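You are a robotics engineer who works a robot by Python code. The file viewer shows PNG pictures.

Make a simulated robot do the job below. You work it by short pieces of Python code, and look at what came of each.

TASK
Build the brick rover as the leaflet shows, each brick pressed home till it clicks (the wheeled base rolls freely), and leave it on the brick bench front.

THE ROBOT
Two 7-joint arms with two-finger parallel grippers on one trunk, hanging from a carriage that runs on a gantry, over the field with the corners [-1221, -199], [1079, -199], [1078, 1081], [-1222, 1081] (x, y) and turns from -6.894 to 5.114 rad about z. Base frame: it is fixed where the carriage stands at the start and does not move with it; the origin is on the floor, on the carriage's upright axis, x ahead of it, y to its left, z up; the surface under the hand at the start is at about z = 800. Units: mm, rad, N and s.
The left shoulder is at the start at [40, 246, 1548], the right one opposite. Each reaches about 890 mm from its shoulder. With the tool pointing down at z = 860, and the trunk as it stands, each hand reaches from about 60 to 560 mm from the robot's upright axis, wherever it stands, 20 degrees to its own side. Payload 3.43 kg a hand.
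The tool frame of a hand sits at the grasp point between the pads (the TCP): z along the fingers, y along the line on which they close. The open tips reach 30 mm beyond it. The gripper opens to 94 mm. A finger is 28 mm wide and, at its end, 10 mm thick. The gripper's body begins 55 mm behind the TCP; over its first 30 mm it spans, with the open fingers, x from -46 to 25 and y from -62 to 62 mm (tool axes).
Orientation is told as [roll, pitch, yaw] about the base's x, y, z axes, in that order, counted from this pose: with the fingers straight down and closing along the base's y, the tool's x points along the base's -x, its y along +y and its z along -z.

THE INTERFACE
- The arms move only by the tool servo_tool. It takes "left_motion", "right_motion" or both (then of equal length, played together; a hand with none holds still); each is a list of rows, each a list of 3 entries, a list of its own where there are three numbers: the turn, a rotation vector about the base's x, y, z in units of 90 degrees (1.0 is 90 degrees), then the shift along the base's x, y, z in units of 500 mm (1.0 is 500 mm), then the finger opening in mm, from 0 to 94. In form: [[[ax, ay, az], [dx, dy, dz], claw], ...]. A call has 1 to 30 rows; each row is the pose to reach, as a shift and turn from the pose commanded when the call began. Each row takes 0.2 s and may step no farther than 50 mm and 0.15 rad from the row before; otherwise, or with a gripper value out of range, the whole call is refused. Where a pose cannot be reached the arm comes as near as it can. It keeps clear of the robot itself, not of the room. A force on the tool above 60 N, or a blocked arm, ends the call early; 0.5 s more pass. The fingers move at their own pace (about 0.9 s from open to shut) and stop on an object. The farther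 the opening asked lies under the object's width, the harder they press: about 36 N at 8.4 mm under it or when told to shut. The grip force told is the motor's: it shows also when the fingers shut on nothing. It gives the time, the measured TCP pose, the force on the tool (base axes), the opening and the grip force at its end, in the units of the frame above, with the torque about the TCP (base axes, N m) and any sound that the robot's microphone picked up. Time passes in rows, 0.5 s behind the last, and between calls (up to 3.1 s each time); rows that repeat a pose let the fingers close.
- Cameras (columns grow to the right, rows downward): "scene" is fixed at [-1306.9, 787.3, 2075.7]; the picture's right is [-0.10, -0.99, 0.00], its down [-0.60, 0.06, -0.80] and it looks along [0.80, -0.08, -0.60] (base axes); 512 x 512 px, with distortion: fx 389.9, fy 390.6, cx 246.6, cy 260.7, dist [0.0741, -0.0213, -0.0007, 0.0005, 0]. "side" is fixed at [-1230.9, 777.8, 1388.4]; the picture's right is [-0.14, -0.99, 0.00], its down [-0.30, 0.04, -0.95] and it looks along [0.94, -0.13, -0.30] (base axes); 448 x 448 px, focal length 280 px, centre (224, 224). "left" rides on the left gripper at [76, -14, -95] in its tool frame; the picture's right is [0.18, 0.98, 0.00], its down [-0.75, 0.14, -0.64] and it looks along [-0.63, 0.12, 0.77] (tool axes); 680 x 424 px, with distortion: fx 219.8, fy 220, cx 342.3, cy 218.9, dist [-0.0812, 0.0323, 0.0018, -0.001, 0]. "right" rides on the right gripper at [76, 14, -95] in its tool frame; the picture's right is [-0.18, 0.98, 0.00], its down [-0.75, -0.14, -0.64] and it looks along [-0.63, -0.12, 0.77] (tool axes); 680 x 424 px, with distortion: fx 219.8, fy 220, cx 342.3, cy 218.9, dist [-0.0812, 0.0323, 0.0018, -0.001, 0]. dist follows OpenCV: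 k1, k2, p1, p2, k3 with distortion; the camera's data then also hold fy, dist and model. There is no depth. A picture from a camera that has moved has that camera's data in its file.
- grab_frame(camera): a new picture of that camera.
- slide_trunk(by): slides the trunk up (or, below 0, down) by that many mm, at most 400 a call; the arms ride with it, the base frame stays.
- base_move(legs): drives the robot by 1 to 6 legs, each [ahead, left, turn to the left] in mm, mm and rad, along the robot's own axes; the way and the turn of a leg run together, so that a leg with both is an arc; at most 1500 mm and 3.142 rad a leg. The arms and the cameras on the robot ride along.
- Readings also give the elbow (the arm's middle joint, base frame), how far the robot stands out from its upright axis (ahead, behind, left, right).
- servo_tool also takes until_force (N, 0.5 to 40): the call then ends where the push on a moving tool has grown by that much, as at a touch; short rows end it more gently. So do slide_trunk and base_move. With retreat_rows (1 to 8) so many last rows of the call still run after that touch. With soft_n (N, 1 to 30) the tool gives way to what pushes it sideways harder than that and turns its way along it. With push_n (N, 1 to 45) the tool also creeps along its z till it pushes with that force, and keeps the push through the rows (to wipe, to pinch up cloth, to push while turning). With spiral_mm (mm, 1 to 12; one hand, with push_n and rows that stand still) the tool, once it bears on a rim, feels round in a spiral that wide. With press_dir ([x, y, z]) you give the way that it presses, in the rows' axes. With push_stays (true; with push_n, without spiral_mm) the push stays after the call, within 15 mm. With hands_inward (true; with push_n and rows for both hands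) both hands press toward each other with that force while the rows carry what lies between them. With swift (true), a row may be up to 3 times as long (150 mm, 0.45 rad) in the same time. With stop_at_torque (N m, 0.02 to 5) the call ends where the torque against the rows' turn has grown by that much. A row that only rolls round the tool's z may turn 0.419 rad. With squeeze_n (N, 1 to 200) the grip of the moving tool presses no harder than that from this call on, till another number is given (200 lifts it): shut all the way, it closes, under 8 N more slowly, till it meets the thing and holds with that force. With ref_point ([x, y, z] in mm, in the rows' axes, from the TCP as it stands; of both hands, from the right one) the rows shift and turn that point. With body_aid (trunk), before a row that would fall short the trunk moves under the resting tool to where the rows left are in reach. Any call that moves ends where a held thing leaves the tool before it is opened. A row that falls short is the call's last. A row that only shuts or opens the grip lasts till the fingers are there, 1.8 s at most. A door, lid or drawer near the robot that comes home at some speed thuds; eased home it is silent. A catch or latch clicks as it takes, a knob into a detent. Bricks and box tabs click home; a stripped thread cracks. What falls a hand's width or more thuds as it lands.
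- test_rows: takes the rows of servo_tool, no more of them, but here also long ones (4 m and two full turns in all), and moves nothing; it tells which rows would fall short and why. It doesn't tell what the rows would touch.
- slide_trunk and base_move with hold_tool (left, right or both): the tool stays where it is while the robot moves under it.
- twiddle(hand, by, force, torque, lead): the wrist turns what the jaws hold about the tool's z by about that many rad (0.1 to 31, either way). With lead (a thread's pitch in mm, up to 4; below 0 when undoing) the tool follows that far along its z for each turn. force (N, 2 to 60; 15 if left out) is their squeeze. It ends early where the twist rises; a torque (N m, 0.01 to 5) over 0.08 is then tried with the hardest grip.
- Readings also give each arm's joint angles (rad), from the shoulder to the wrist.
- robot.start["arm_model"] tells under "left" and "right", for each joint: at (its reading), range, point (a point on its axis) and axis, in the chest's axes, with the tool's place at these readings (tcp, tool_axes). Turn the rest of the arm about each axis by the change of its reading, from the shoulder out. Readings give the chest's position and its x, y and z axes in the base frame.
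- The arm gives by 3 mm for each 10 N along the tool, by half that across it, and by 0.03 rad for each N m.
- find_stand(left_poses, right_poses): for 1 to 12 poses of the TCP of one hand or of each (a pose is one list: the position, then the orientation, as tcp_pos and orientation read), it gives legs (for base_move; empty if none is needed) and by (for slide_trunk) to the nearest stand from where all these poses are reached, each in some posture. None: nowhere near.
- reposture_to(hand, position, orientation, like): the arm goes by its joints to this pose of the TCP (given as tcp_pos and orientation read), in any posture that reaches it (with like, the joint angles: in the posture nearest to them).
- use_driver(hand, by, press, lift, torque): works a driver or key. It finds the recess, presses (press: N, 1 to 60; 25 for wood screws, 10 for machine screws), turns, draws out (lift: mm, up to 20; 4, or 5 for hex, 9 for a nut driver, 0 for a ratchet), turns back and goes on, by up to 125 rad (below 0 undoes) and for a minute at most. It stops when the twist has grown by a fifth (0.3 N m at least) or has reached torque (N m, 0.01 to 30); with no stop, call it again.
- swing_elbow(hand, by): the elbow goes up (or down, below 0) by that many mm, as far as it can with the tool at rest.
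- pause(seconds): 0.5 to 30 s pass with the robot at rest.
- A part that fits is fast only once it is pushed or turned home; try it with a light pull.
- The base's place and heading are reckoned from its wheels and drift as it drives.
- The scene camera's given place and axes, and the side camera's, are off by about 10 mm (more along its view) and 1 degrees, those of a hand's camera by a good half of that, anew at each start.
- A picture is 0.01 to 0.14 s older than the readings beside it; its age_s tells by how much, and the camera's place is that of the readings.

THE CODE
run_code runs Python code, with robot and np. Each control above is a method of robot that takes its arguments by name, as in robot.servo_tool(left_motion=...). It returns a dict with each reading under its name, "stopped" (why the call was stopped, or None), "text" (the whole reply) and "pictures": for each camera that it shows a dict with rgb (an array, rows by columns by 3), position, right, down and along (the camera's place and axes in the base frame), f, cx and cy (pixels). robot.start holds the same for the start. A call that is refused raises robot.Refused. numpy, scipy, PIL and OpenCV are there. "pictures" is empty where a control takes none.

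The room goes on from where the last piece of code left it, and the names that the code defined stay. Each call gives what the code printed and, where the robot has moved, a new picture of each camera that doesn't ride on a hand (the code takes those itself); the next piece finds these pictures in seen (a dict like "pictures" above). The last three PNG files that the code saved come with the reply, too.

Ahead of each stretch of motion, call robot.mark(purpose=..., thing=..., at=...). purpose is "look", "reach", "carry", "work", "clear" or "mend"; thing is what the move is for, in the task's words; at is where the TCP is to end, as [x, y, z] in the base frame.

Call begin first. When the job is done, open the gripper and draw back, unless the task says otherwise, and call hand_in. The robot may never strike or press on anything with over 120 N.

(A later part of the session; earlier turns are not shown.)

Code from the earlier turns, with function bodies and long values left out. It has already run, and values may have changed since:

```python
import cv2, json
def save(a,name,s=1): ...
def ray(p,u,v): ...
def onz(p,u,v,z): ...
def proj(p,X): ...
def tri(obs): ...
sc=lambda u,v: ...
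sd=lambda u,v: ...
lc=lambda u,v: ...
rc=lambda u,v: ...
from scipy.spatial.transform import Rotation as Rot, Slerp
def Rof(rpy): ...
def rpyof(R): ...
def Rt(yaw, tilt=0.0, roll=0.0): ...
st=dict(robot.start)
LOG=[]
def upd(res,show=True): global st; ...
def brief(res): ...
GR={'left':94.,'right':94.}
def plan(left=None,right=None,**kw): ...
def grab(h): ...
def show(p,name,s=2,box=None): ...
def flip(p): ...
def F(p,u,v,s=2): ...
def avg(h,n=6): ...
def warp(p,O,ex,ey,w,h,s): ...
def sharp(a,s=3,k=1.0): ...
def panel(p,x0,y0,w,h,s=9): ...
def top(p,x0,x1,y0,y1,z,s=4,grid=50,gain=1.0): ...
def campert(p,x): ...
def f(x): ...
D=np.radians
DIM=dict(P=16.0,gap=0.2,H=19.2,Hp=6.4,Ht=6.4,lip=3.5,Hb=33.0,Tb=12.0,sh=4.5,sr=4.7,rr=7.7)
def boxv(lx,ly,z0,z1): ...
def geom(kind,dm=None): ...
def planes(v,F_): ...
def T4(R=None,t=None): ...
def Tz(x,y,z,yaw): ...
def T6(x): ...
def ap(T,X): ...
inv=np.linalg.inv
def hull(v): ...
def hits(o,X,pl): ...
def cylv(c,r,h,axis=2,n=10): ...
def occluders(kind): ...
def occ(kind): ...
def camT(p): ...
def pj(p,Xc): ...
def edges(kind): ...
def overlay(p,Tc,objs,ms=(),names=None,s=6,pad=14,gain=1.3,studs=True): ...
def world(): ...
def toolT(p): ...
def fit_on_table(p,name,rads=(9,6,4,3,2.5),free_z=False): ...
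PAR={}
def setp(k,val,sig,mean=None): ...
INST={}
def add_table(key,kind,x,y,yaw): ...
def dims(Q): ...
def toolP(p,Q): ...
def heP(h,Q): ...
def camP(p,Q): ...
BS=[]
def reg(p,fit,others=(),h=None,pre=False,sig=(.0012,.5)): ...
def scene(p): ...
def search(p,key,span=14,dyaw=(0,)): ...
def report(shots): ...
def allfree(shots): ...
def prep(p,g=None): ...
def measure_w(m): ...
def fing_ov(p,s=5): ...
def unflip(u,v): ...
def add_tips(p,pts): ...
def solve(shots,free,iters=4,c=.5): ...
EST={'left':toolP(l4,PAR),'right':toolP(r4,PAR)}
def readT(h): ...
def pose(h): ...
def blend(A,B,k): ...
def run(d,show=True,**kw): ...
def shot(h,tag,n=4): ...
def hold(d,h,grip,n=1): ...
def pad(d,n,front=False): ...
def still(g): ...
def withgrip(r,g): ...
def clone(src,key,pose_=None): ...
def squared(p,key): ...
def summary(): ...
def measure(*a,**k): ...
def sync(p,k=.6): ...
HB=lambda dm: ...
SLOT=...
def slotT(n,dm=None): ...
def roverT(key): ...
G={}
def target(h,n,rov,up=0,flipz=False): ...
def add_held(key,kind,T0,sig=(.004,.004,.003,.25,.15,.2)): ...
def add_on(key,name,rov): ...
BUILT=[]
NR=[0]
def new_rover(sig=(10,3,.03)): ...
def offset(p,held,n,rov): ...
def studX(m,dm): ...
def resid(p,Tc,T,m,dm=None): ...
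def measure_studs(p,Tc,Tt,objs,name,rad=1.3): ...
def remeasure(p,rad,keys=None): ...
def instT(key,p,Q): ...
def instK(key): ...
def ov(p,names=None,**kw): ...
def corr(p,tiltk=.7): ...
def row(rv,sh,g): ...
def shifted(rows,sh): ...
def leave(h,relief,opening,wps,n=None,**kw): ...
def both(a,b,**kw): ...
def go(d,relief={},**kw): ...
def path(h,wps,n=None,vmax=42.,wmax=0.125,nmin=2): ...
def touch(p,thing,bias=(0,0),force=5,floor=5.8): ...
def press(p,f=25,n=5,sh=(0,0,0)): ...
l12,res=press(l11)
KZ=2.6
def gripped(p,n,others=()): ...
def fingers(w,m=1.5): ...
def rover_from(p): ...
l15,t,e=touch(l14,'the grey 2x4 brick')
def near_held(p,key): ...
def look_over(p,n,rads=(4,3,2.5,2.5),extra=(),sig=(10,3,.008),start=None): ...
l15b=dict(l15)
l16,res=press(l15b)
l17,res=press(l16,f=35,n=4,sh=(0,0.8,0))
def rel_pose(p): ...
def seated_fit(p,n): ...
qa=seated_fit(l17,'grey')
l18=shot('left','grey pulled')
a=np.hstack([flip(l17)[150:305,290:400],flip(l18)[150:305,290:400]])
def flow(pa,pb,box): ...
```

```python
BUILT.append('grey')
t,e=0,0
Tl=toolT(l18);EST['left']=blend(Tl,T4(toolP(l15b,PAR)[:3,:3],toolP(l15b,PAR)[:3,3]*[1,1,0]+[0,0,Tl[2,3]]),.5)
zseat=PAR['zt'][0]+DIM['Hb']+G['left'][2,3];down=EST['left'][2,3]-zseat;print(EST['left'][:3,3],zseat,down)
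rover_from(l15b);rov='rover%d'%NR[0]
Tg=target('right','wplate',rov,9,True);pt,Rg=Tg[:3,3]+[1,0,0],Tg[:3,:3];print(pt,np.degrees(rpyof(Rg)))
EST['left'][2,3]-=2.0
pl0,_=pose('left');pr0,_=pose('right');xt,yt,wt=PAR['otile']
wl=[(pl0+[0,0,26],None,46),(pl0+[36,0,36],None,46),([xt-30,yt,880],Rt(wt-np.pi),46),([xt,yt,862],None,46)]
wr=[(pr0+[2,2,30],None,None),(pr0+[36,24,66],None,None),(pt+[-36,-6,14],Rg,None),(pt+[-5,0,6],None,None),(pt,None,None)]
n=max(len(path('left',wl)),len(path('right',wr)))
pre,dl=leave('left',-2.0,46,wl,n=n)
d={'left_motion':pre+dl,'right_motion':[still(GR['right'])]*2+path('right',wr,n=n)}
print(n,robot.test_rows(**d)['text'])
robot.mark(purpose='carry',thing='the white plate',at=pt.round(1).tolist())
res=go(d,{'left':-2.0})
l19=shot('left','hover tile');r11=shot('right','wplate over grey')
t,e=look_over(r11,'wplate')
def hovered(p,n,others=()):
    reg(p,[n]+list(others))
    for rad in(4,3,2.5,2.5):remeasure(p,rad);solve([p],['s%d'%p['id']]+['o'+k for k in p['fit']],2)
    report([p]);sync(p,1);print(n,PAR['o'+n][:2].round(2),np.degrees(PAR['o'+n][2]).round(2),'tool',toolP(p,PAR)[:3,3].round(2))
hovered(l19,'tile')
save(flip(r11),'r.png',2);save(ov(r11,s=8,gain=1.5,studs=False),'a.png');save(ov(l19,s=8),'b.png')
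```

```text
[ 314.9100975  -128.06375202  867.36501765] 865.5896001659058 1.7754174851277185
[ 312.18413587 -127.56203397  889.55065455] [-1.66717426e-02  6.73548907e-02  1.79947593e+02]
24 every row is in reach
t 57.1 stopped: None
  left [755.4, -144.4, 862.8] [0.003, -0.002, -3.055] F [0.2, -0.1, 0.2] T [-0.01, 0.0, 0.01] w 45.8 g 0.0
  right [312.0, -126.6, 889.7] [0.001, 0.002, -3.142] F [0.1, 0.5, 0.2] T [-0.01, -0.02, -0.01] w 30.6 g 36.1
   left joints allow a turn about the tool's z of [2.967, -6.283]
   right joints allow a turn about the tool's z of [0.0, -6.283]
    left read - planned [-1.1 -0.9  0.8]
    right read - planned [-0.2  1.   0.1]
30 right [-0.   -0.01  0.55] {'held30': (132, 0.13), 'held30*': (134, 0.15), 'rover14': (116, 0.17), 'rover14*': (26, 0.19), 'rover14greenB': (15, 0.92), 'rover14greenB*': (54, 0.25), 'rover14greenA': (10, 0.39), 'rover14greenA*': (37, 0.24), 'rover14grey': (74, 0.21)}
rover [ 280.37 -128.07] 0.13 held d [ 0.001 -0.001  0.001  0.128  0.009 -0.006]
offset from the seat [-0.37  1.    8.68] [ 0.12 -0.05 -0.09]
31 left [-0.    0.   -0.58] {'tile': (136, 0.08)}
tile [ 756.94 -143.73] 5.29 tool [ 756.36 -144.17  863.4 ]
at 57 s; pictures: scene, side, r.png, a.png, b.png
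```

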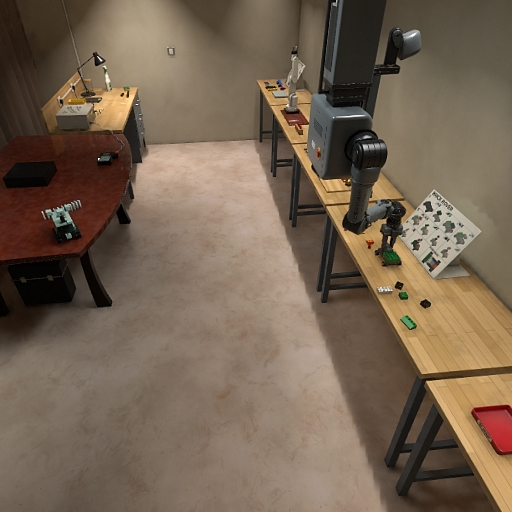

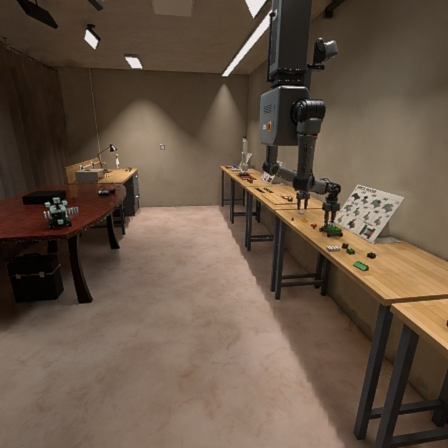

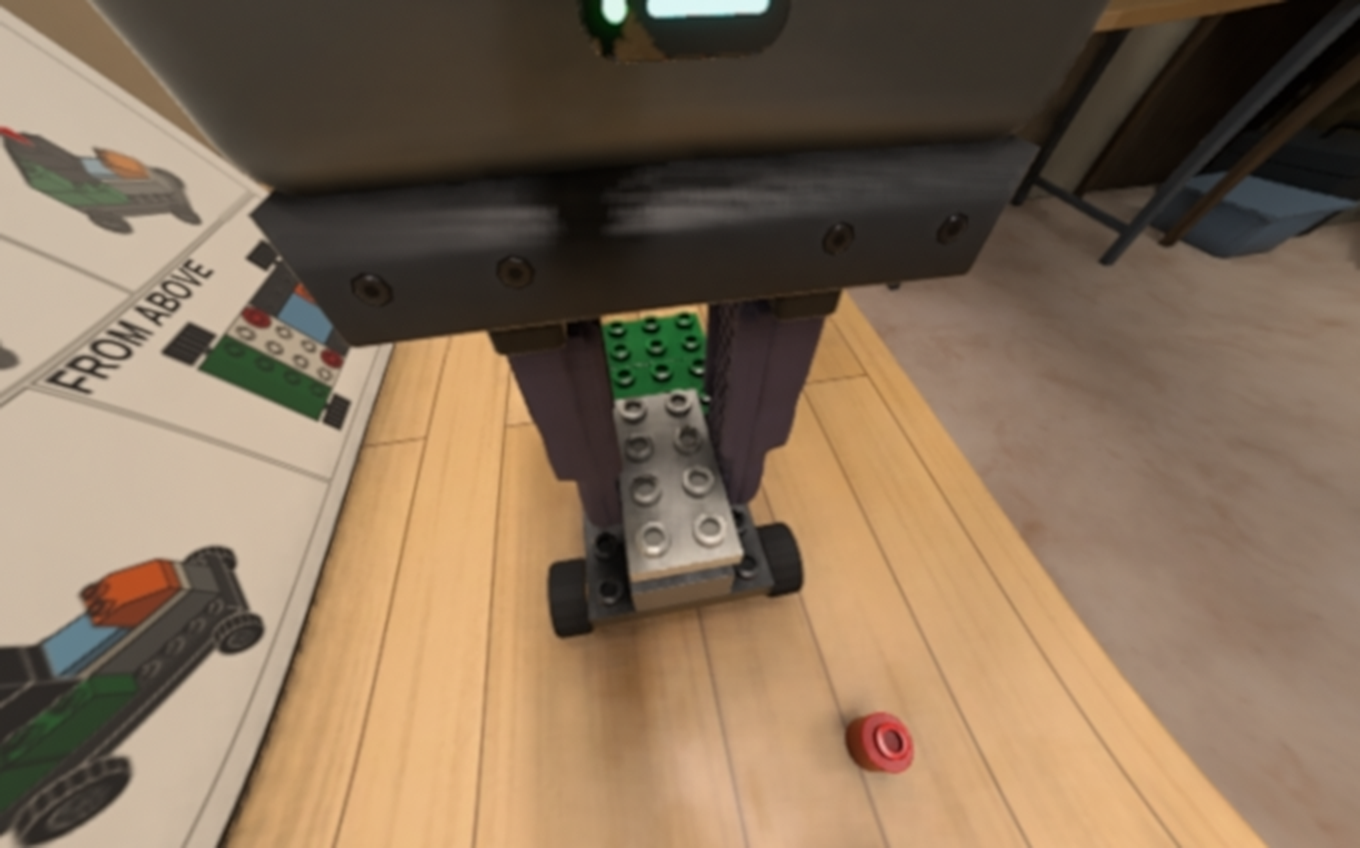

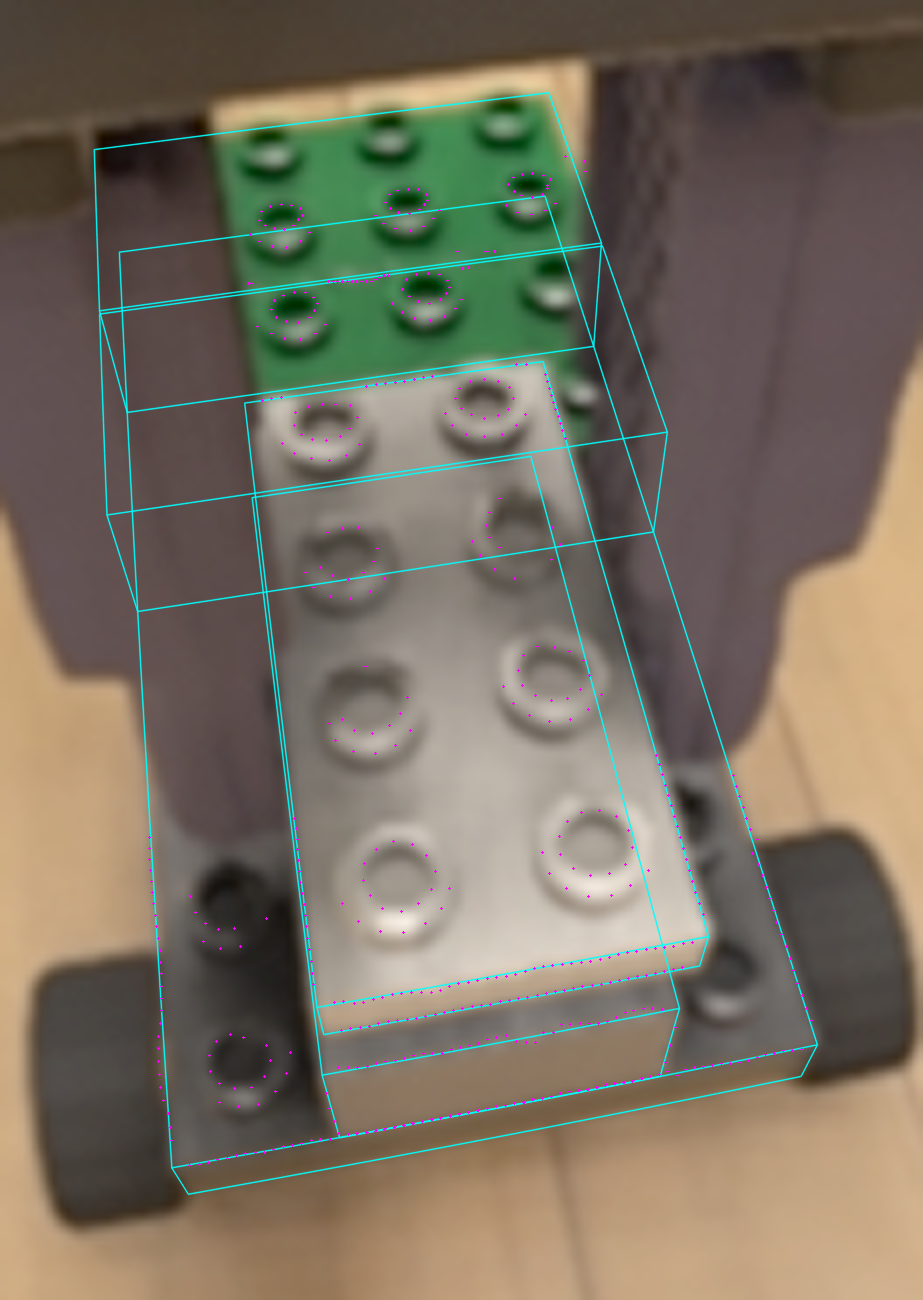

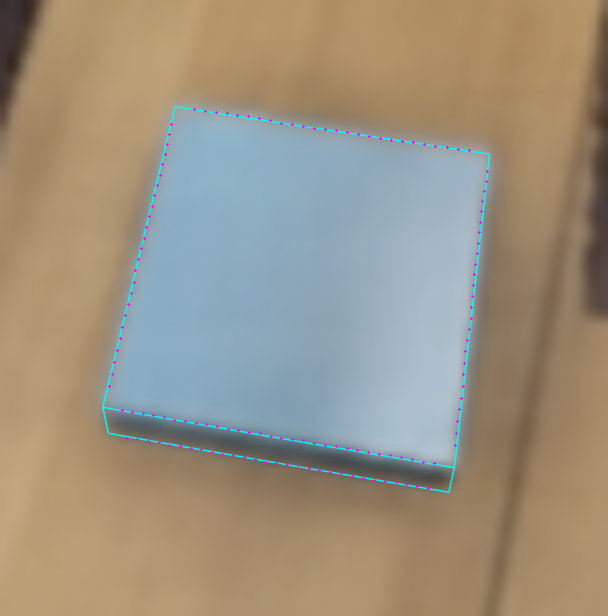

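```python
print(st['right_joint angles'])
def target(h,n,rov,up,yaw):
    """tool pose that seats the held part; of its equal turns the one with the tool nearest to yaw"""
    k=INST[n]['kind'];opts=[0] if k[0]=='slope' else [0,90,180,270] if k[1]==k[2] else [0,180]
    Ts=[roverT(rov)@slotT(n)@Tz(0,0,0,D(a))@inv(G[h]) for a in opts]
    T=min(Ts,key=lambda T:Rot.from_matrix(T[:3,:3]@Rt(D(yaw)).T).magnitude());T[2,3]+=up;return T
rv,sh,gap=corr(r11)
print(robot.test_rows(right_motion=[row(rv,sh-[0,0,z],GR['right']) for z in(3,8,14,22)])['text'])
```

```text
[0.023, -0.159, -0.716, 1.33, 0.716, -1.412, 1.587]
every row is in reach
at 57 s; pictures: scene, side
```

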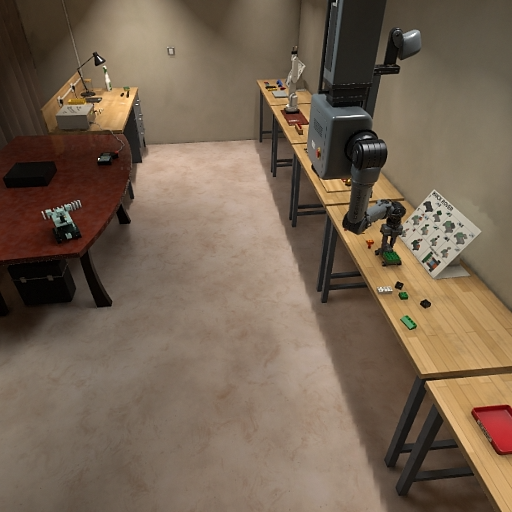

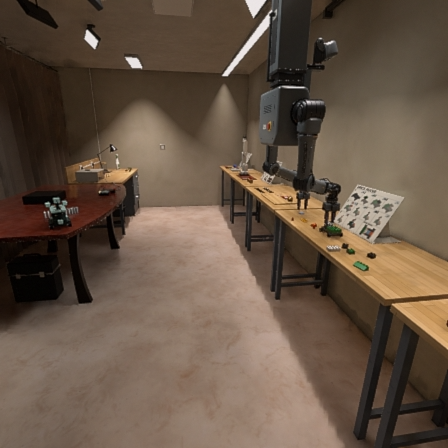

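```python
r12,t,e=touch(r11,'the white plate')
save(ov(r12,s=8,gain=1.5,studs=False),'a.png')
```

```text
t 58.7 stopped: stopped in row 6 (right hand): the force on the tool changed by as much as was asked; the commanded pose now lies on the row's line, as far along as the tool got
  left [755.3, -144.1, 862.8] [0.003, 0.0, -3.055] F [0.6, 0.1, -0.2] T [0.02, 0.0, -0.01] w 45.8 g 0.1
  right [312.3, -128.3, 884.3] [0.001, 0.002, -3.14] F [0.7, -0.6, 1.2] T [0.0, 0.03, 0.04] w 30.6 g 36.3
   right joints allow a turn about the tool's z of [0.0, -6.283]
   stopped in row 6 (right hand) the force on the tool changed by as much as was asked; the commanded pose now lies on the row's line, as far along as the tool got
    right read - planned [-0.4 -0.4  5.3]
32 right [-0.   -0.01  0.35] {'held32': (130, 0.11), 'held32*': (135, 0.15), 'rover15': (112, 0.15), 'rover15*': (17, 0.21), 'rover15greenB': (15, 0.59), 'rover15greenA': (13, 0.29), 'rover15greenA*': (36, 0.16), 'rover15grey': (37, 0.16)}
rover [ 280.42 -128.44] 0.14 held d [ 0.001 -0.001  0.     0.147 -0.008 -0.034]
offset from the seat [ 0.07 -0.04  3.37] [ 0.11 -0.06  0.02]
at 59 s; pictures: scene, side, a.png
```

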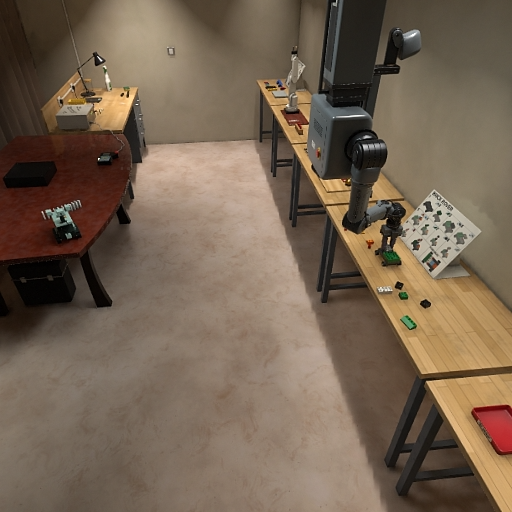

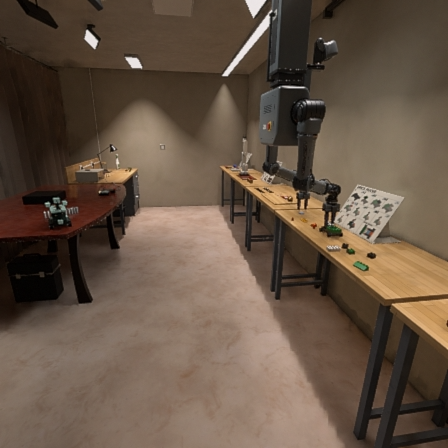

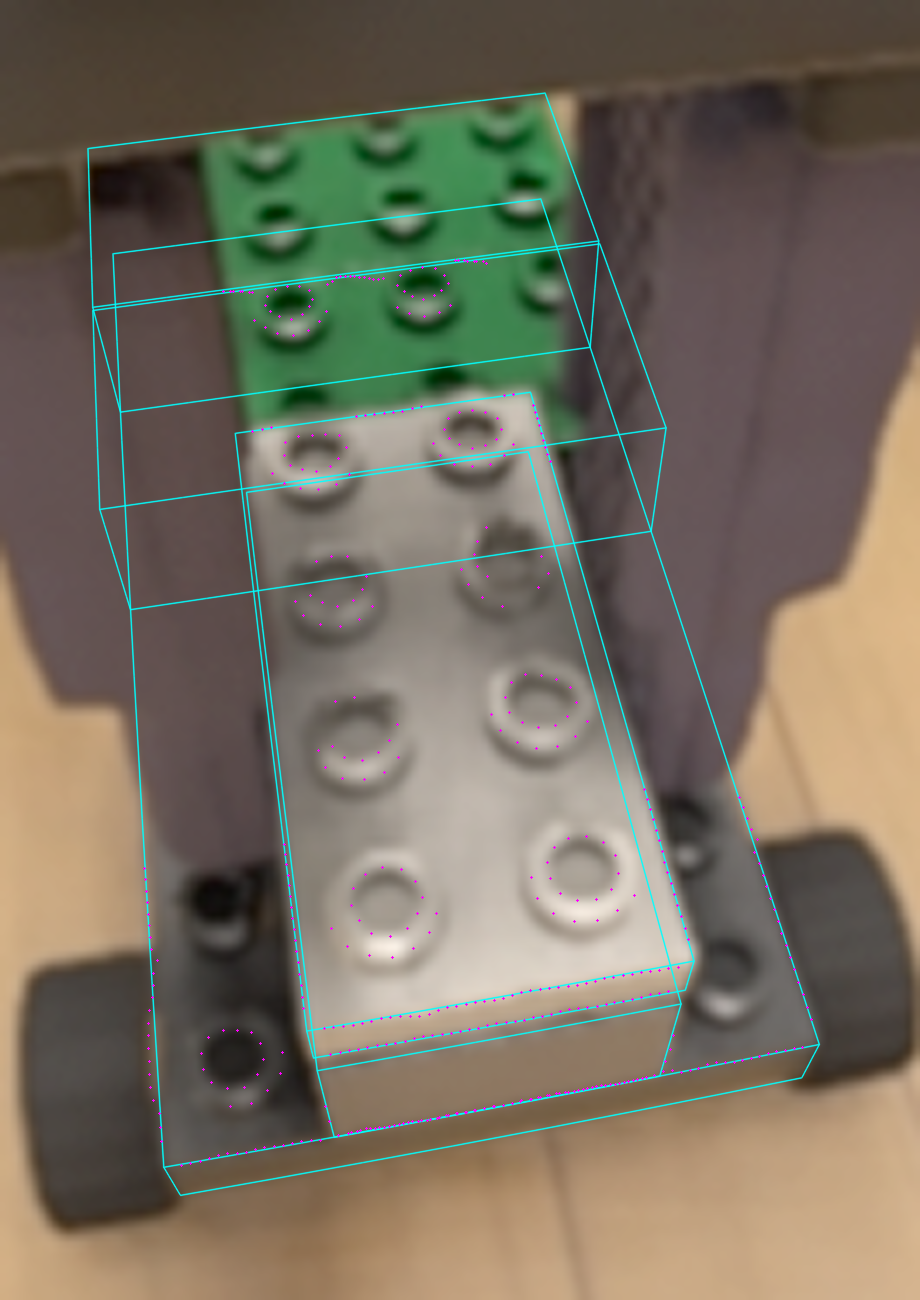

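```python
r13,res=press(r12,f=25)
save(ov(r13,s=8,gain=1.5,studs=False),'a.png')
```

```text
t 59.8 stopped: stopped in row 2 (right hand): the arm was blocked (arm near the robot's body); the commanded pose is now the measured one
  left [755.5, -144.2, 862.8] [0.003, 0.0, -3.055] F [0.1, -0.4, -0.6] T [-0.01, -0.01, -0.03] w 45.8 g 0.1
  right [313.9, -128.3, 884.0] [0.001, 0.002, -3.14] F [-0.3, -0.1, -0.2] T [0.01, -0.09, -0.03] w 30.6 g 36.1
   left_mean force [-0.18, 0.2, -0.05]
   right_mean force [-0.31, 1.8, 5.77]
   right joints allow a turn about the tool's z of [0.0, -6.283]
   heard click
   stops so far 1
   stopped in row 2 (right hand) the arm was blocked (arm near the robot's body); the commanded pose is now the measured one
    right read - planned [ 1.6  0.  -0.3]
33 right [-0.    0.    0.23] {'held33': (132, 0.12), 'held33*': (136, 0.16), 'rover16': (111, 0.15), 'rover16*': (18, 0.27), 'rover16greenB': (15, 1.14), 'rover16greenA': (12, 0.62), 'rover16greenA*': (35, 0.19), 'rover16grey': (38, 0.11)}
rover [ 281.52 -128.38] 0.06 held d [ 0.001 -0.001  0.001  0.141 -0.003 -0.027]
offset from the seat [ 0.07 -0.08  3.04] [ 0.17 -0.05  0.06]
at 60 s; pictures: scene, side, a.png
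```

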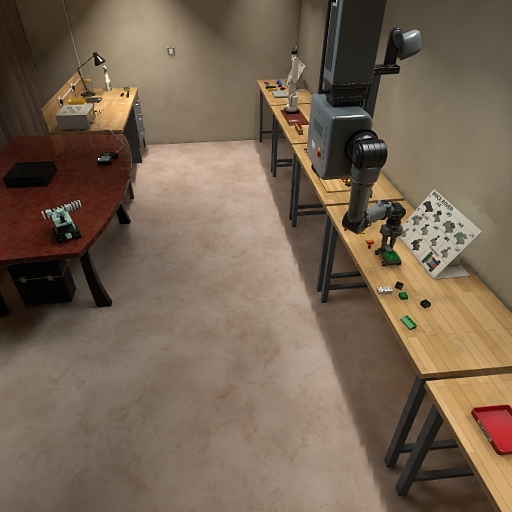

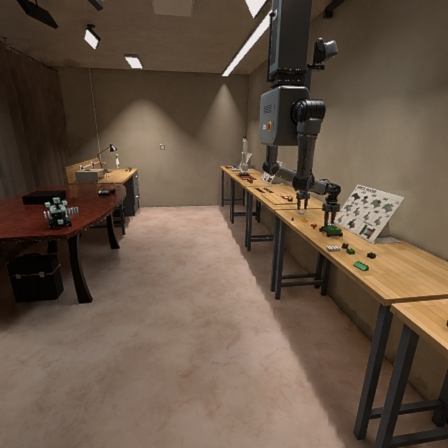

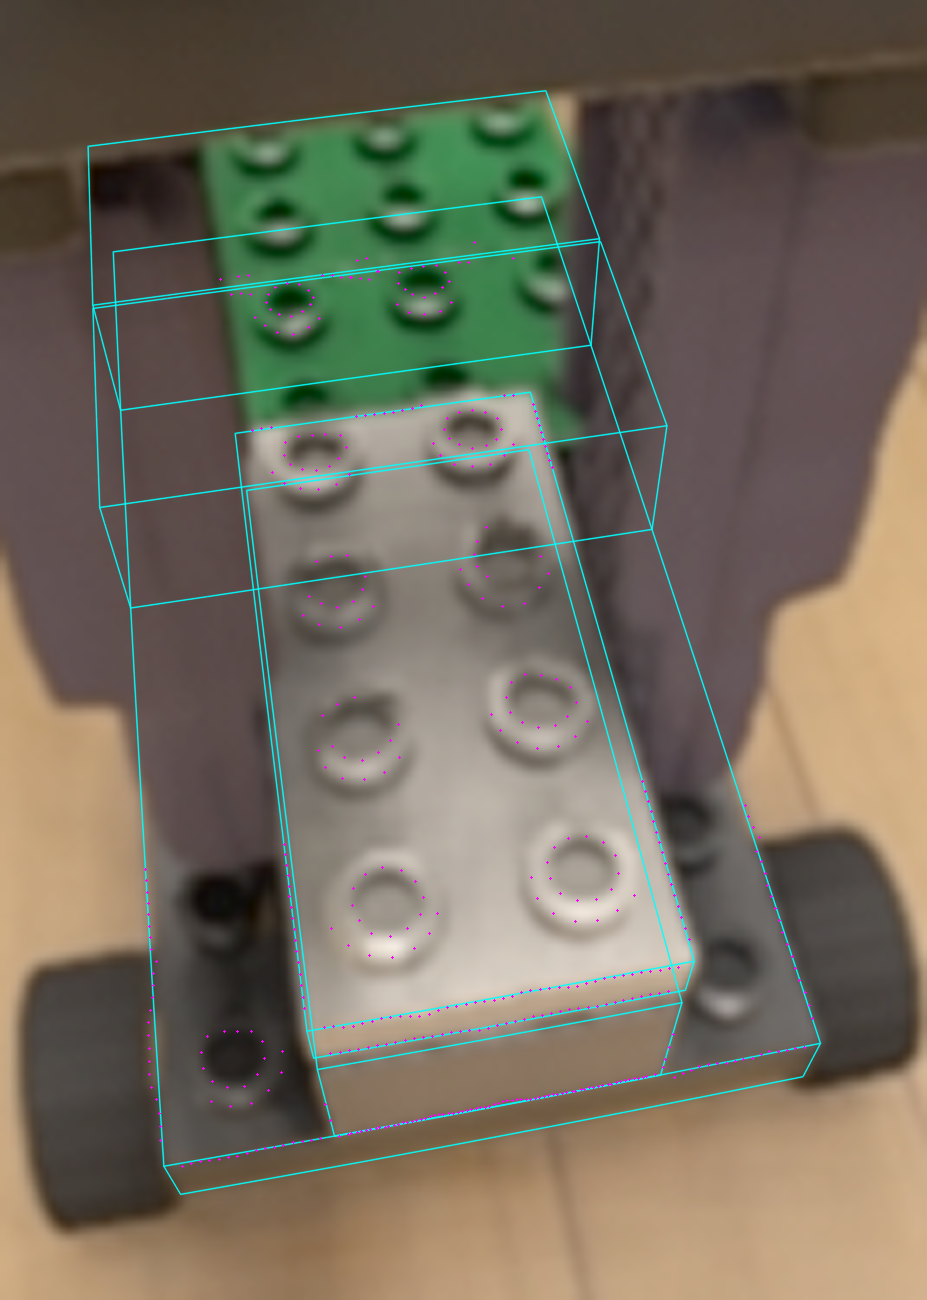

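```python
print(res['text'])
Sh=np.array(st['chest position'])+np.array(st['chest axes']).T@np.array([40,-246.2,0]) if False else np.array([293.9-246.2,224.6-40,1487.5])
Wr=np.array(st['right_tcp_pos'])+[0,0,190];El=np.array(st['right_elbow'])
ax=(Wr-Sh)/np.linalg.norm(Wr-Sh);c=Sh+ax*((El-Sh)@ax);rad=np.linalg.norm(El-c)
dn=np.array([0,0,-1.])-ax*(ax@[0,0,-1.]);dn/=np.linalg.norm(dn);sd_=np.cross(ax,dn)
print(rad,np.degrees(np.arctan2((El-c)@sd_,(El-c)@dn)),sd_)
for a in range(-50,51,10):print(a,(c+rad*(np.cos(D(a))*dn+np.sin(D(a))*sd_)).round())
```

```text
t: 59.8
left_tcp_pos: [755.5, -144.2, 862.8]
left_orientation: [0.003, 0.0, -3.055]
left_wrist_force: [0.1, -0.4, -0.6]
left_mean force: [-0.18, 0.2, -0.05]
left_ft_torque: [-0.01, -0.01, -0.03]
left_grip_width: 45.8
left_grip_force: 0.1
left_joint angles: [-0.002, 0.33, 0.38, 1.225, -0.958, -1.192, -0.962]
left_elbow: [660.6, 158.1, 1169.7]
right_tcp_pos: [313.9, -128.3, 884.0]
right_orientation: [0.001, 0.002, -3.14]
right_wrist_force: [-0.3, -0.1, -0.2]
right_mean force: [-0.31, 1.8, 5.77]
right_ft_torque: [0.01, -0.09, -0.03]
right_grip_width: 30.6
right_grip_force: 36.1
right_joint angles: [0.023, -0.173, -0.698, 1.304, 0.698, -1.389, 1.588]
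right_elbow: [126.7, 154.5, 1158.0]
right joints allow a turn about the tool's z of: [0.0, -6.283]
trunk travel left (down, up): [-721.0, 60.0]
robot x, y, heading: [297.1, 227.6, -1.566]
stands out: [421.0, 94.0, 564.0, 312.0]
chest position: [294.0, 224.5, 1487.1]
chest axes: [[0.001, -1.0, 0.0], [1.0, 0.001, 0.0001], [-0.0001, 0.0, 1.0]]
heard: click
stops so far: 1
stopped in row 2 (right hand): the arm was blocked (arm near the robot's body); the commanded pose is now the measured one
184.19811520369083 12.754668054324265 [7.61656965e-01 6.47980454e-01 5.55111512e-17]
-50 [  16.    4. 1201.]
-40 [  23.   31. 1185.]
-30 [  35.   58. 1172.]
-20 [  51.   84. 1163.]
-10 [  71.  108. 1157.]
0 [  94.  131. 1155.]
10 [ 119.  150. 1157.]
20 [ 147.  165. 1163.]
30 [ 175.  177. 1172.]
40 [ 204.  184. 1185.]
50 [ 231.  186. 1201.]
at 60 s; pictures: none, as the robot has not moved
```

```python
robot.mark(purpose='mend',thing='the white plate',at=[313.9,-128.3,884.0])
res=upd(robot.swing_elbow(hand='right',by=12))
print(res['text'])
```

```text
t 60.2 stopped: None
  left [755.3, -144.2, 862.8] [0.003, 0.0, -3.055] F [0.0, 0.0, 0.3] T [0.01, -0.01, 0.01] w 45.8 g 0.1
  right [313.9, -128.2, 884.0] [0.001, 0.002, -3.14] F [-0.2, -0.3, -0.1] T [-0.02, -0.04, -0.01] w 30.6 g 36.2
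   stops so far 1
t: 60.2
left_tcp_pos: [755.3, -144.2, 862.8]
left_orientation: [0.003, 0.0, -3.055]
left_wrist_force: [0.0, 0.0, 0.3]
left_ft_torque: [0.01, -0.01, 0.01]
left_grip_width: 45.8
left_grip_force: 0.1
left_joint angles: [-0.002, 0.33, 0.38, 1.223, -0.958, -1.192, -0.962]
left_elbow: [660.6, 158.1, 1169.7]
right_tcp_pos: [313.9, -128.2, 884.0]
right_orientation: [0.001, 0.002, -3.14]
right_wrist_force: [-0.2, -0.3, -0.1]
right_ft_torque: [-0.02, -0.04, -0.01]
right_grip_width: 30.6
right_grip_force: 36.2
right_joint angles: [0.023, -0.173, -0.698, 1.304, 0.698, -1.389, 1.588]
right_elbow: [126.7, 154.5, 1158.0]
trunk travel left (down, up): [-721.0, 60.0]
robot x, y, heading: [297.1, 227.7, -1.566]
stands out: [421.0, 94.0, 564.0, 313.0]
chest position: [293.9, 224.5, 1487.2]
chest axes: [[0.001, -1.0, 0.0], [1.0, 0.001, 0.0], [0.0, 0.0, 1.0]]
stops so far: 1
at 60 s; pictures: scene, side
```

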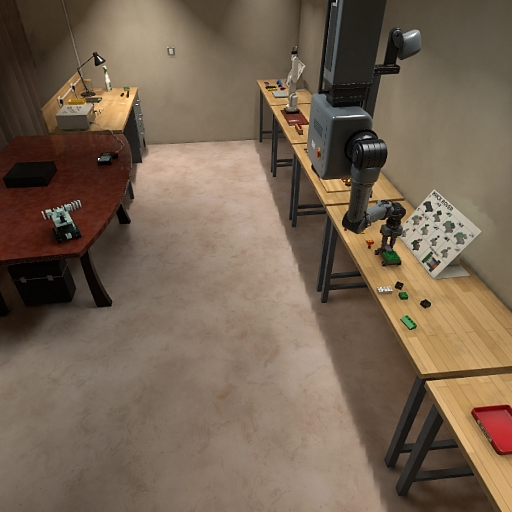

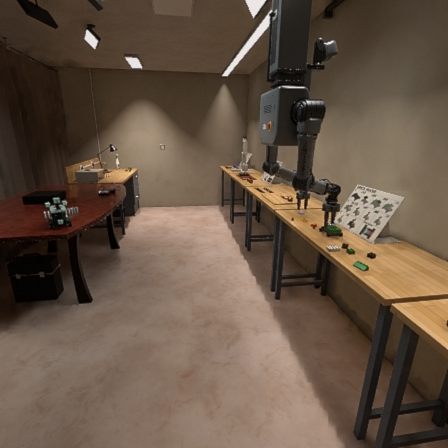

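```python
res=upd(robot.swing_elbow(hand='right',by=-10))
print(st['right_elbow'],st['right_joint angles'])
```

```text
t 61.4 stopped: None
  left [755.2, -144.1, 862.8] [0.003, 0.0, -3.055] F [-0.5, -0.1, -0.2] T [-0.01, 0.01, -0.02] w 45.8 g 0.0
  right [313.6, -128.4, 884.0] [0.001, 0.002, -3.142] F [0.3, 0.4, -0.5] T [-0.02, 0.0, 0.0] w 30.6 g 35.8
   stops so far 1
[96.6, 149.0, 1151.8] [0.037, -0.082, -0.712, 1.36, 0.269, -1.433, 2.021]
at 61 s; pictures: scene, side
```

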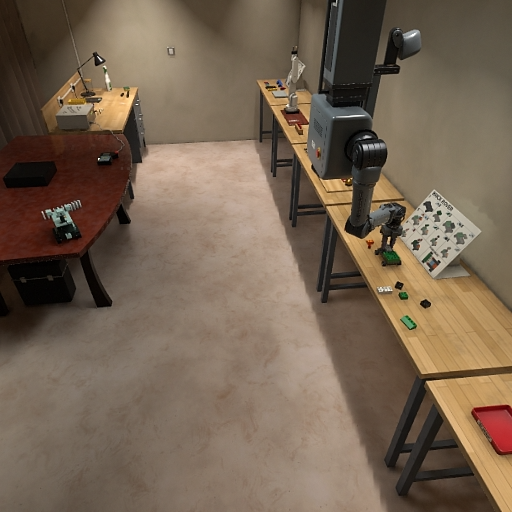

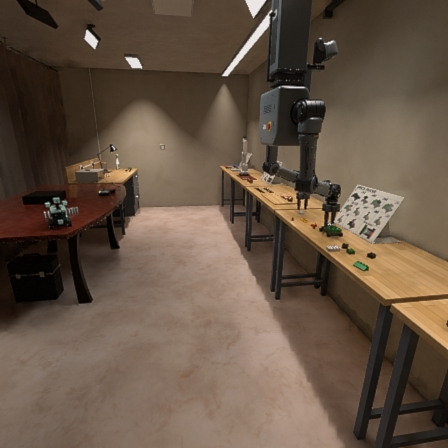

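```python
r14=shot('right','wplate after swing');t,e=look_over(r14,'wplate')
if np.abs(t[:2]).max()<0.45:
    robot.mark(purpose='work',thing='the white plate',at=[313.6,-128.4,881])
    r15,res=press(r14,f=25)
    print(st['right_elbow'],st['right_joint angles'])
    save(ov(r15,s=8,gain=1.5,studs=False),'a.png')
```

```text
34 right [-0.   -0.    0.25] {'held34': (132, 0.13), 'held34*': (134, 0.16), 'rover17': (112, 0.14), 'rover17*': (17, 0.17), 'rover17greenB': (14, 0.98), 'rover17greenA': (15, 0.65), 'rover17greenA*': (35, 0.19), 'rover17grey': (38, 0.09)}
rover [ 281.46 -128.37] -0.0 held d [ 0.001 -0.001  0.001  0.139 -0.008 -0.048]
offset from the seat [ 0.03 -0.07  3.  ] [ 0.2  -0.04  0.06]
t 62.9 stopped: None
  left [755.4, -144.1, 862.5] [0.003, 0.0, -3.055] F [-0.4, -1.1, 0.8] T [-0.02, 0.04, 0.01] w 45.8 g 0.1
  right [316.5, -128.4, 881.5] [-0.001, 0.005, -3.14] F [-0.7, 8.6, 26.0] T [0.11, 0.13, -0.03] w 30.6 g 36.6
   left_mean force [-0.06, -0.09, 0.22]
   right_mean force [0.12, 5.16, 18.99]
   right joints allow a turn about the tool's z of [0.524, -6.283]
   heard click
   stops so far 1
    right read - planned [ 2.6 -0.1 -2.5]
35 right [0.   0.01 0.72] {'held35': (131, 0.08), 'held35*': (136, 0.16), 'rover18': (51, 0.17), 'rover18*': (2, 0.75), 'rover18greenB': (15, 1.44), 'rover18greenA': (12, 1.43), 'rover18greenA*': (7, 0.82)}
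rover [ 280.33 -128.19] 0.03 held d [ 0.001 -0.001  0.001  0.036 -0.008  0.05 ]
offset from the seat [ 4.49  0.02 -0.12] [-0.06  0.08  0.1 ]
[98.3, 148.3, 1153.4] [0.042, -0.093, -0.71, 1.339, 0.271, -1.424, 2.018]
at 63 s; pictures: scene, side, a.png
```

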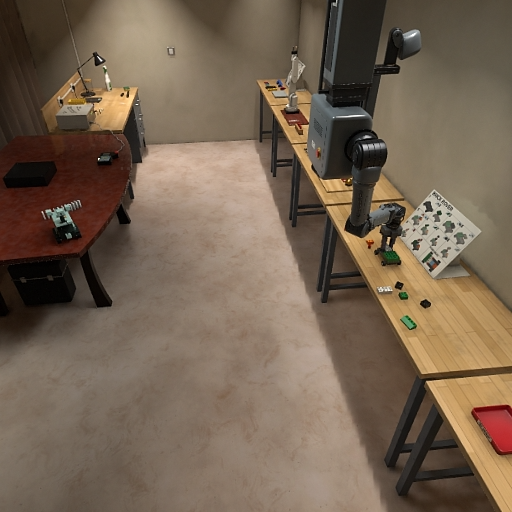

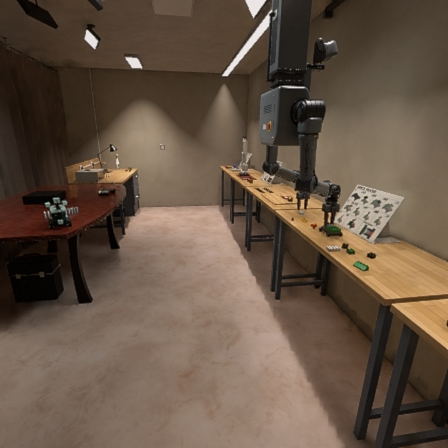

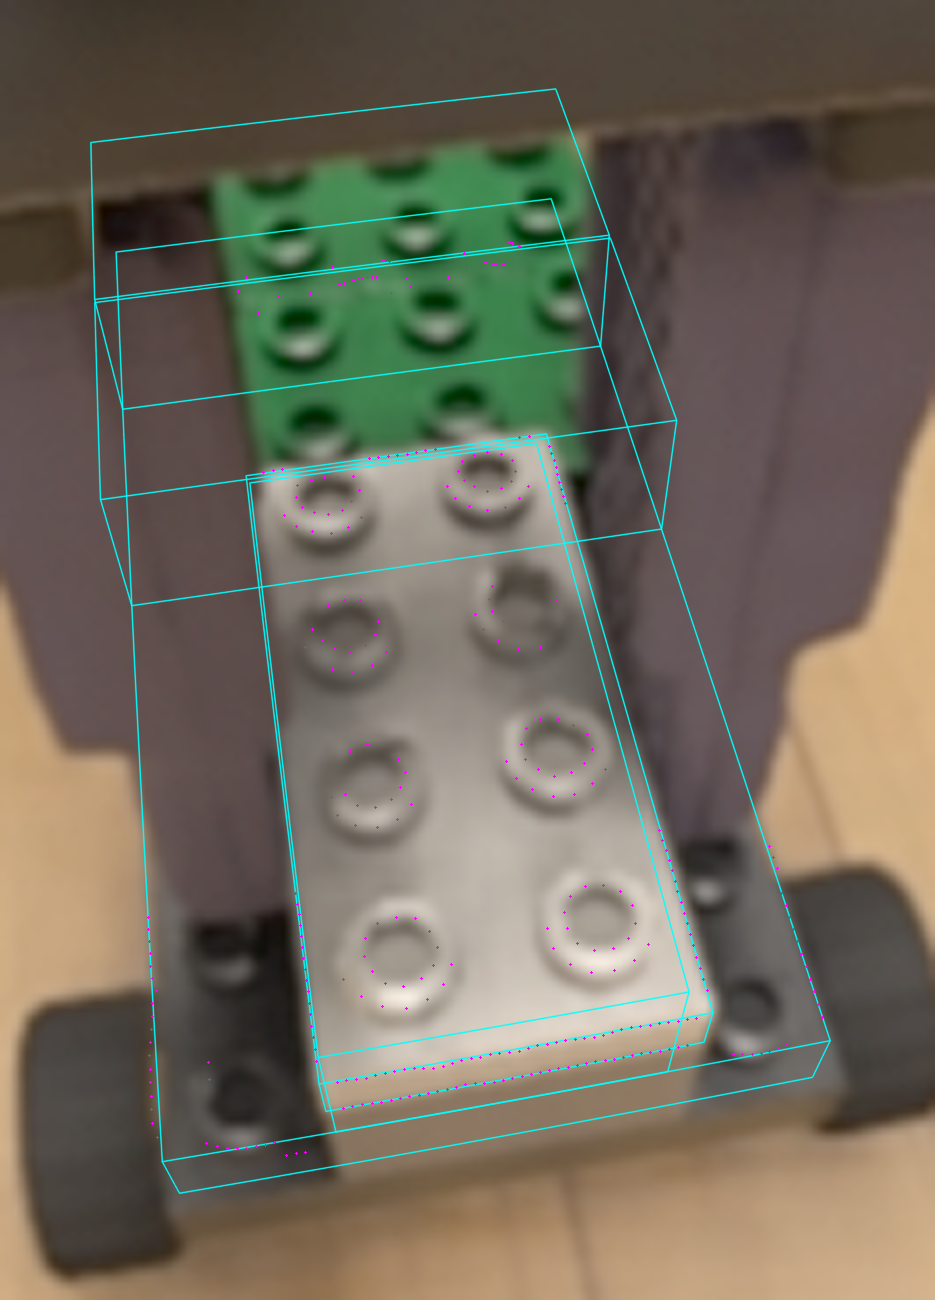

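```python
def rover_under(p,n):
    """rover pose if the held part is in line with its seat"""
    Tb=toolT(p)@G[p['h']];old=PAR['orover%d'%NR[0]];u,v=SLOT[n][:2];c,s_=np.cos(old[2]),np.sin(old[2])
    return np.array([Tb[0,3]-c*u+s_*v,Tb[1,3]-s_*u-c*v,old[2]])
def press(p,f=25,n=5,sh=(0,0,0)):
    h=p['h'];rows=[row([0,0,0],np.array(sh)*min(1,(i+1)/3),GR[h]) for i in range(n)]
    res=run({h+'_motion':rows},push_n=f)
    q=shot(h,p['name']+' pressed');t,e=look_over(q,p['name'],start=rover_under(q,p['name']));return q,res
r15b=dict(r15);t,e=look_over(r15b,'wplate',start=rover_under(r15,'wplate'))
save(ov(r15b,s=8,gain=1.5,studs=False),'a.png')
```

```text
36 right [-0.01  0.    0.56] {'held36': (131, 0.08), 'held36*': (136, 0.16), 'rover19': (113, 0.13), 'rover19*': (16, 0.35), 'rover19greenB': (13, 0.92), 'rover19greenA': (12, 0.39), 'rover19greenA*': (37, 0.2), 'rover19grey': (37, 0.1)}
rover [ 284.76 -128.13] 0.08 held d [ 0.001 -0.001  0.001  0.036 -0.008  0.05 ]
offset from the seat [ 0.04 -0.06  0.04] [-0.07  0.07  0.05]
at 63 s; pictures: a.png
```

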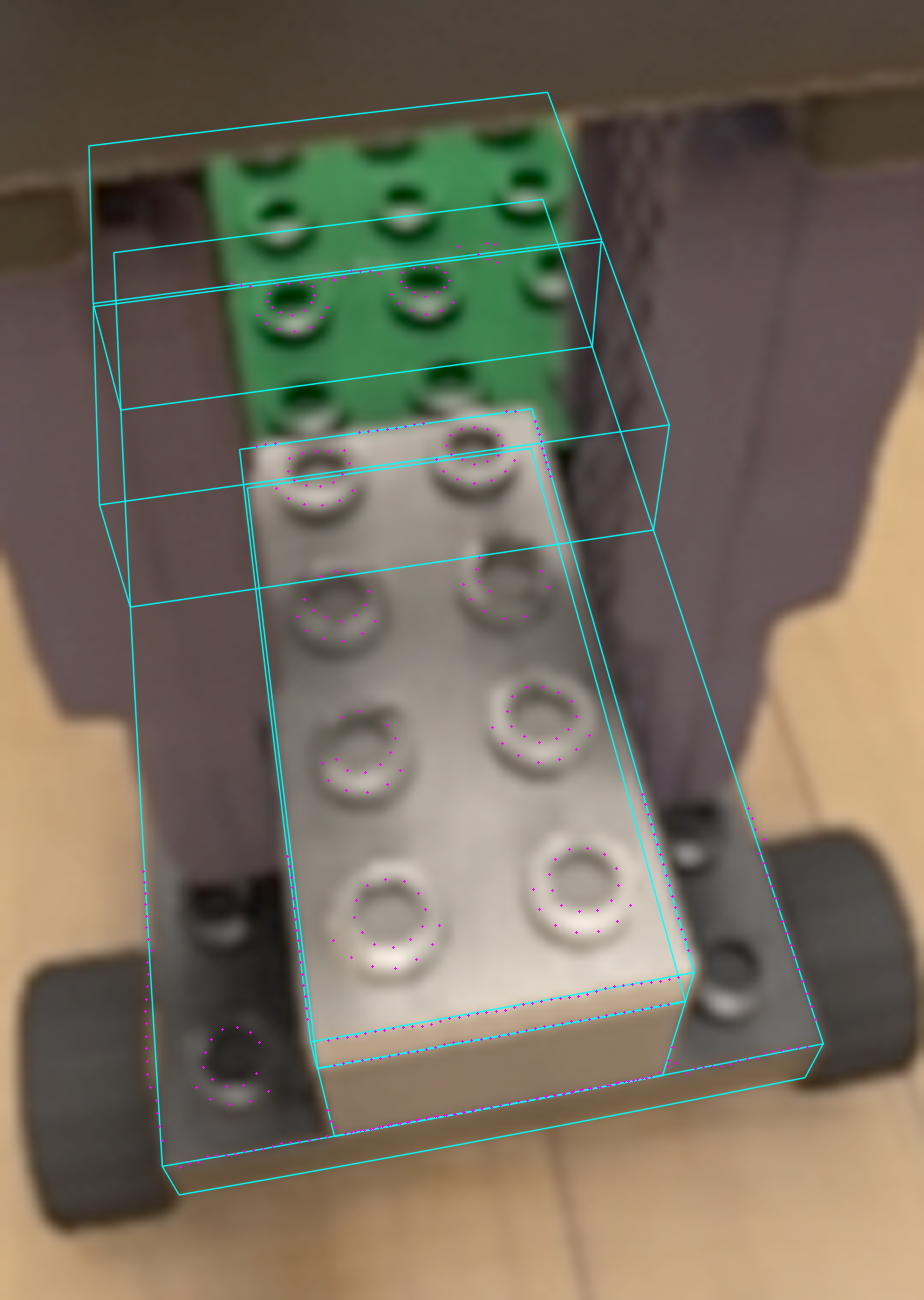

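```python
BUILT.append('wplate')
print(l12['q'],l17['q'])
def after_press(ptouch,F):
    """the commanded pose lies under the touch pose; after the relief the hand stands at the seat"""
    h=ptouch['h'];T=toolP(ptouch,PAR).copy();T[2,3]-=offset(ptouch,ptouch['held'],ptouch['name'],ptouch['rov'])[0][2];EST[h]=T;rover_from(ptouch)
    return round(F/KZ,1)
rel=after_press(r14,24.6)
pr0,_=pose('right');xs,ys,ws=PAR['ogslope'];xt,yt,wt=PAR['otile'];zt=PAR['zt'][0]
wr=[(pr0+[0,0,22],None,44),(pr0+[-36,6,30],None,48),([xs+30,ys-6,884],Rt(ws-np.pi),80),([xs,ys,862],None,80),([xs,ys,zt+35],None,80)]
pre,dr=leave('right',rel,44,wr)
dr=pre+dr;dr=dr+[withgrip(dr[-1],48)]
dl=path('left',[([xt,yt,848],Rt(wt-np.pi),44),([xt,yt,zt+32.2],None,44)],n=7)
dl=[still(GR['left'])]*(len(dr)-9)+dl+[dl[-1],withgrip(dl[-1],15)]
d={'left_motion':dl,'right_motion':dr}
print(len(dl),len(dr),robot.test_rows(**d)['text'])
robot.mark(purpose='reach',thing='the blue tile and the green slope',at=[round(xt,1),round(yt,1),round(zt+32.2,1)])
res=go(d,{'right':rel})
l20=shot('left','tile gripped');r16=shot('right','gslope gripped')
gripped(l20,'tile');gripped(r16,'gslope')
print(st['left_joint angles'],st['right_joint angles'])
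a=ov(l20,s=7);b=ov(r16,s=6);hh=min(len(a),len(b));save(a,'a.png');save(b,'b.png')
```

```text
[0.162, -0.031, -0.754, 1.232, -0.408, -1.349, -0.429] [0.099, 0.047, -0.648, 1.342, -0.508, -1.367, -0.431]
23 23 every row is in reach
t 68.9 stopped: None
  left [757.3, -144.8, 829.0] [0.0, 0.0, -3.046] F [-0.1, -0.2, -0.2] T [0.02, 0.0, 0.05] w 31.3 g 36.1
  right [-169.1, -32.7, 833.3] [0.002, 0.003, -1.334] F [0.5, 0.4, 0.4] T [0.0, 0.0, 0.05] w 62.6 g 36.1
   left joints allow a turn about the tool's z of [3.665, -6.283]
   right joints allow a turn about the tool's z of [3.491, -4.363]
   stops so far 1
    left read - planned [ 0.4 -1.1 -1.2]
    right read - planned [ 1.2 -0.3  0.3]
37 left [-0.  -0.  -0.4] {'tile_g': (106, 0.11)}
tile in the tool [ 0.91 -0.16 31.69] moved by [0.877 0.413 0.006] [-0.6 -1. ]
38 right [-0.   -0.    0.53] {'gslope_g': (251, 0.13), 'gslope_g*': (49, 0.11)}
gslope in the tool [-0.27  0.09 33.85] moved by [ 2.148 -0.396  0.006] [0.4 0.2]
[0.016, 0.367, 0.274, 1.103, -0.819, -1.084, -1.023] [-0.29, 0.264, 0.482, 1.396, -0.88, -1.094, 0.168]
at 69 s; pictures: scene, side, a.png, b.png
```

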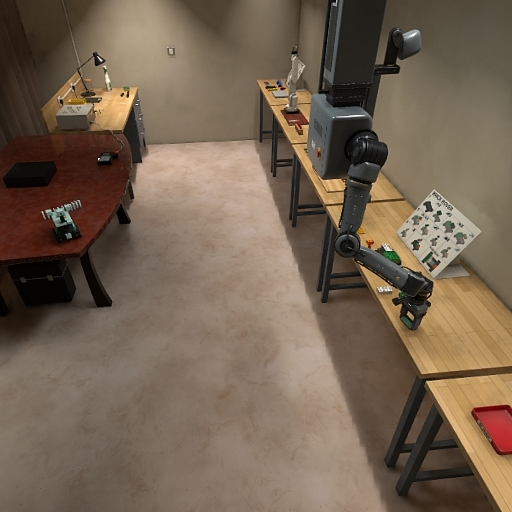

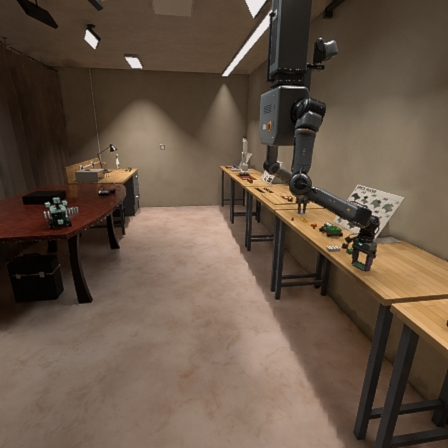

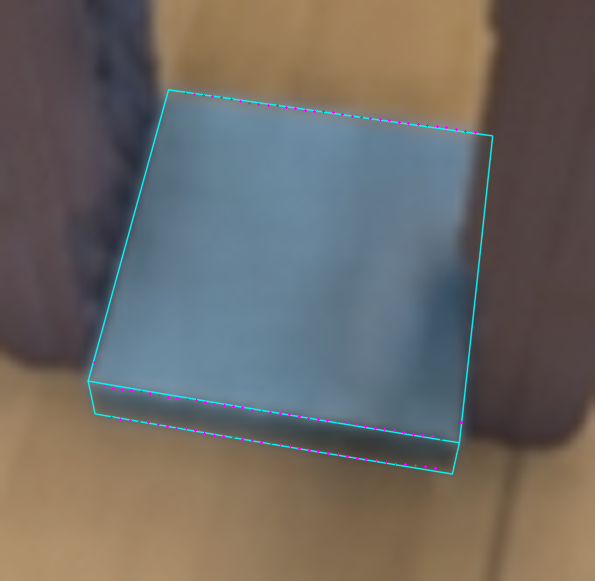

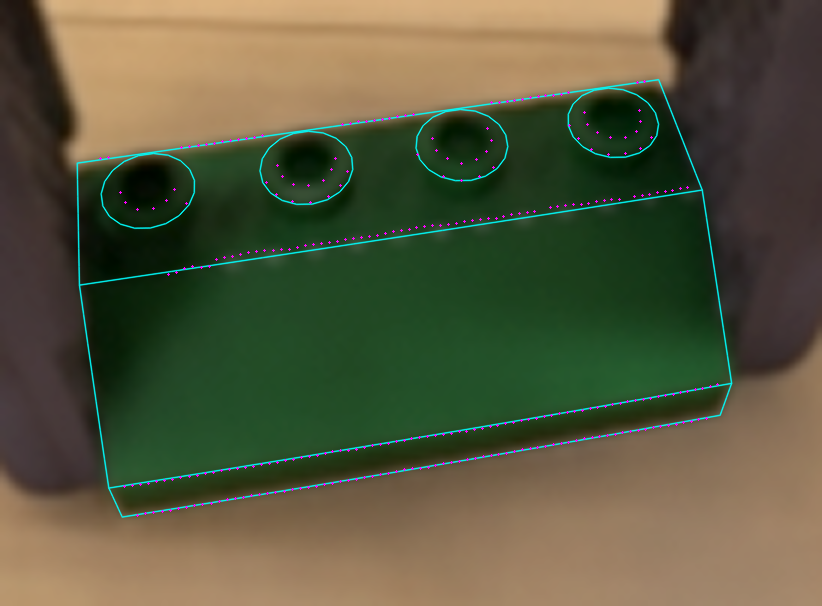

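```python
Tg=target('left','tile','rover%d'%NR[0],9.5,-180);pt,Rg=Tg[:3,3],Tg[:3,:3];print(pt,np.degrees(rpyof(Rg)))
pl0,_=pose('left')
d=plan(left=[(pl0+[-3,0,28],None,None),(pl0+[-45,2,72],None,None),(pt+[36,0,14],Rg,None),(pt+[5,0,6],None,None),(pt,None,None)])
print(len(d['left_motion']),robot.test_rows(**d)['text'])
robot.mark(purpose='carry',thing='the blue tile',at=pt.round(1).tolist())
res=run(d)
l21=shot('left','tile over plate');t,e=look_over(l21,'tile');print(st['left_joint angles'])
save(ov(l21,s=8,gain=1.5,studs=False),'a.png')
```

```text
[ 296.58480208 -128.53948543  896.59280749] [-2.97673030e-02 -5.73663799e-02  1.79780390e+02]
15 every row is in reach
t 72.4 stopped: None
  left [296.2, -127.6, 897.1] [-0.004, 0.003, 3.142] F [-0.1, 0.3, -0.4] T [-0.04, 0.03, 0.01] w 30.5 g 35.7
  right [-169.1, -32.7, 833.3] [0.002, 0.003, -1.334] F [0.2, 0.1, 0.3] T [-0.02, 0.01, 0.0] w 62.6 g 36.4
   left joints allow a turn about the tool's z of [4.538, -3.142]
   stops so far 1
    left read - planned [-0.4  0.9  0.5]
39 left [ 0.01 -0.01 -1.32] {'held39': (103, 0.27), 'rover20': (148, 0.25), 'rover20*': (15, 0.83), 'rover20greenB': (39, 1.23), 'rover20greenB*': (49, 0.6), 'rover20greenA': (20, 0.91), 'rover20greenA*': (11, 0.65), 'rover20grey': (68, 1.0), 'rover20wplate': (72, 0.23), 'rover20wplate*': (14, 0.56)}
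rover [ 280.25 -128.48] -0.08 held d [ 0.    -0.     0.    -0.206 -0.     0.084]
offset from the seat [ 0.86  1.56 10.97] [ 0.19 -0.06  0.34]
[0.099, 0.01, -0.618, 1.405, -0.654, -1.459, -0.307]
at 72 s; pictures: scene, side, a.png
```

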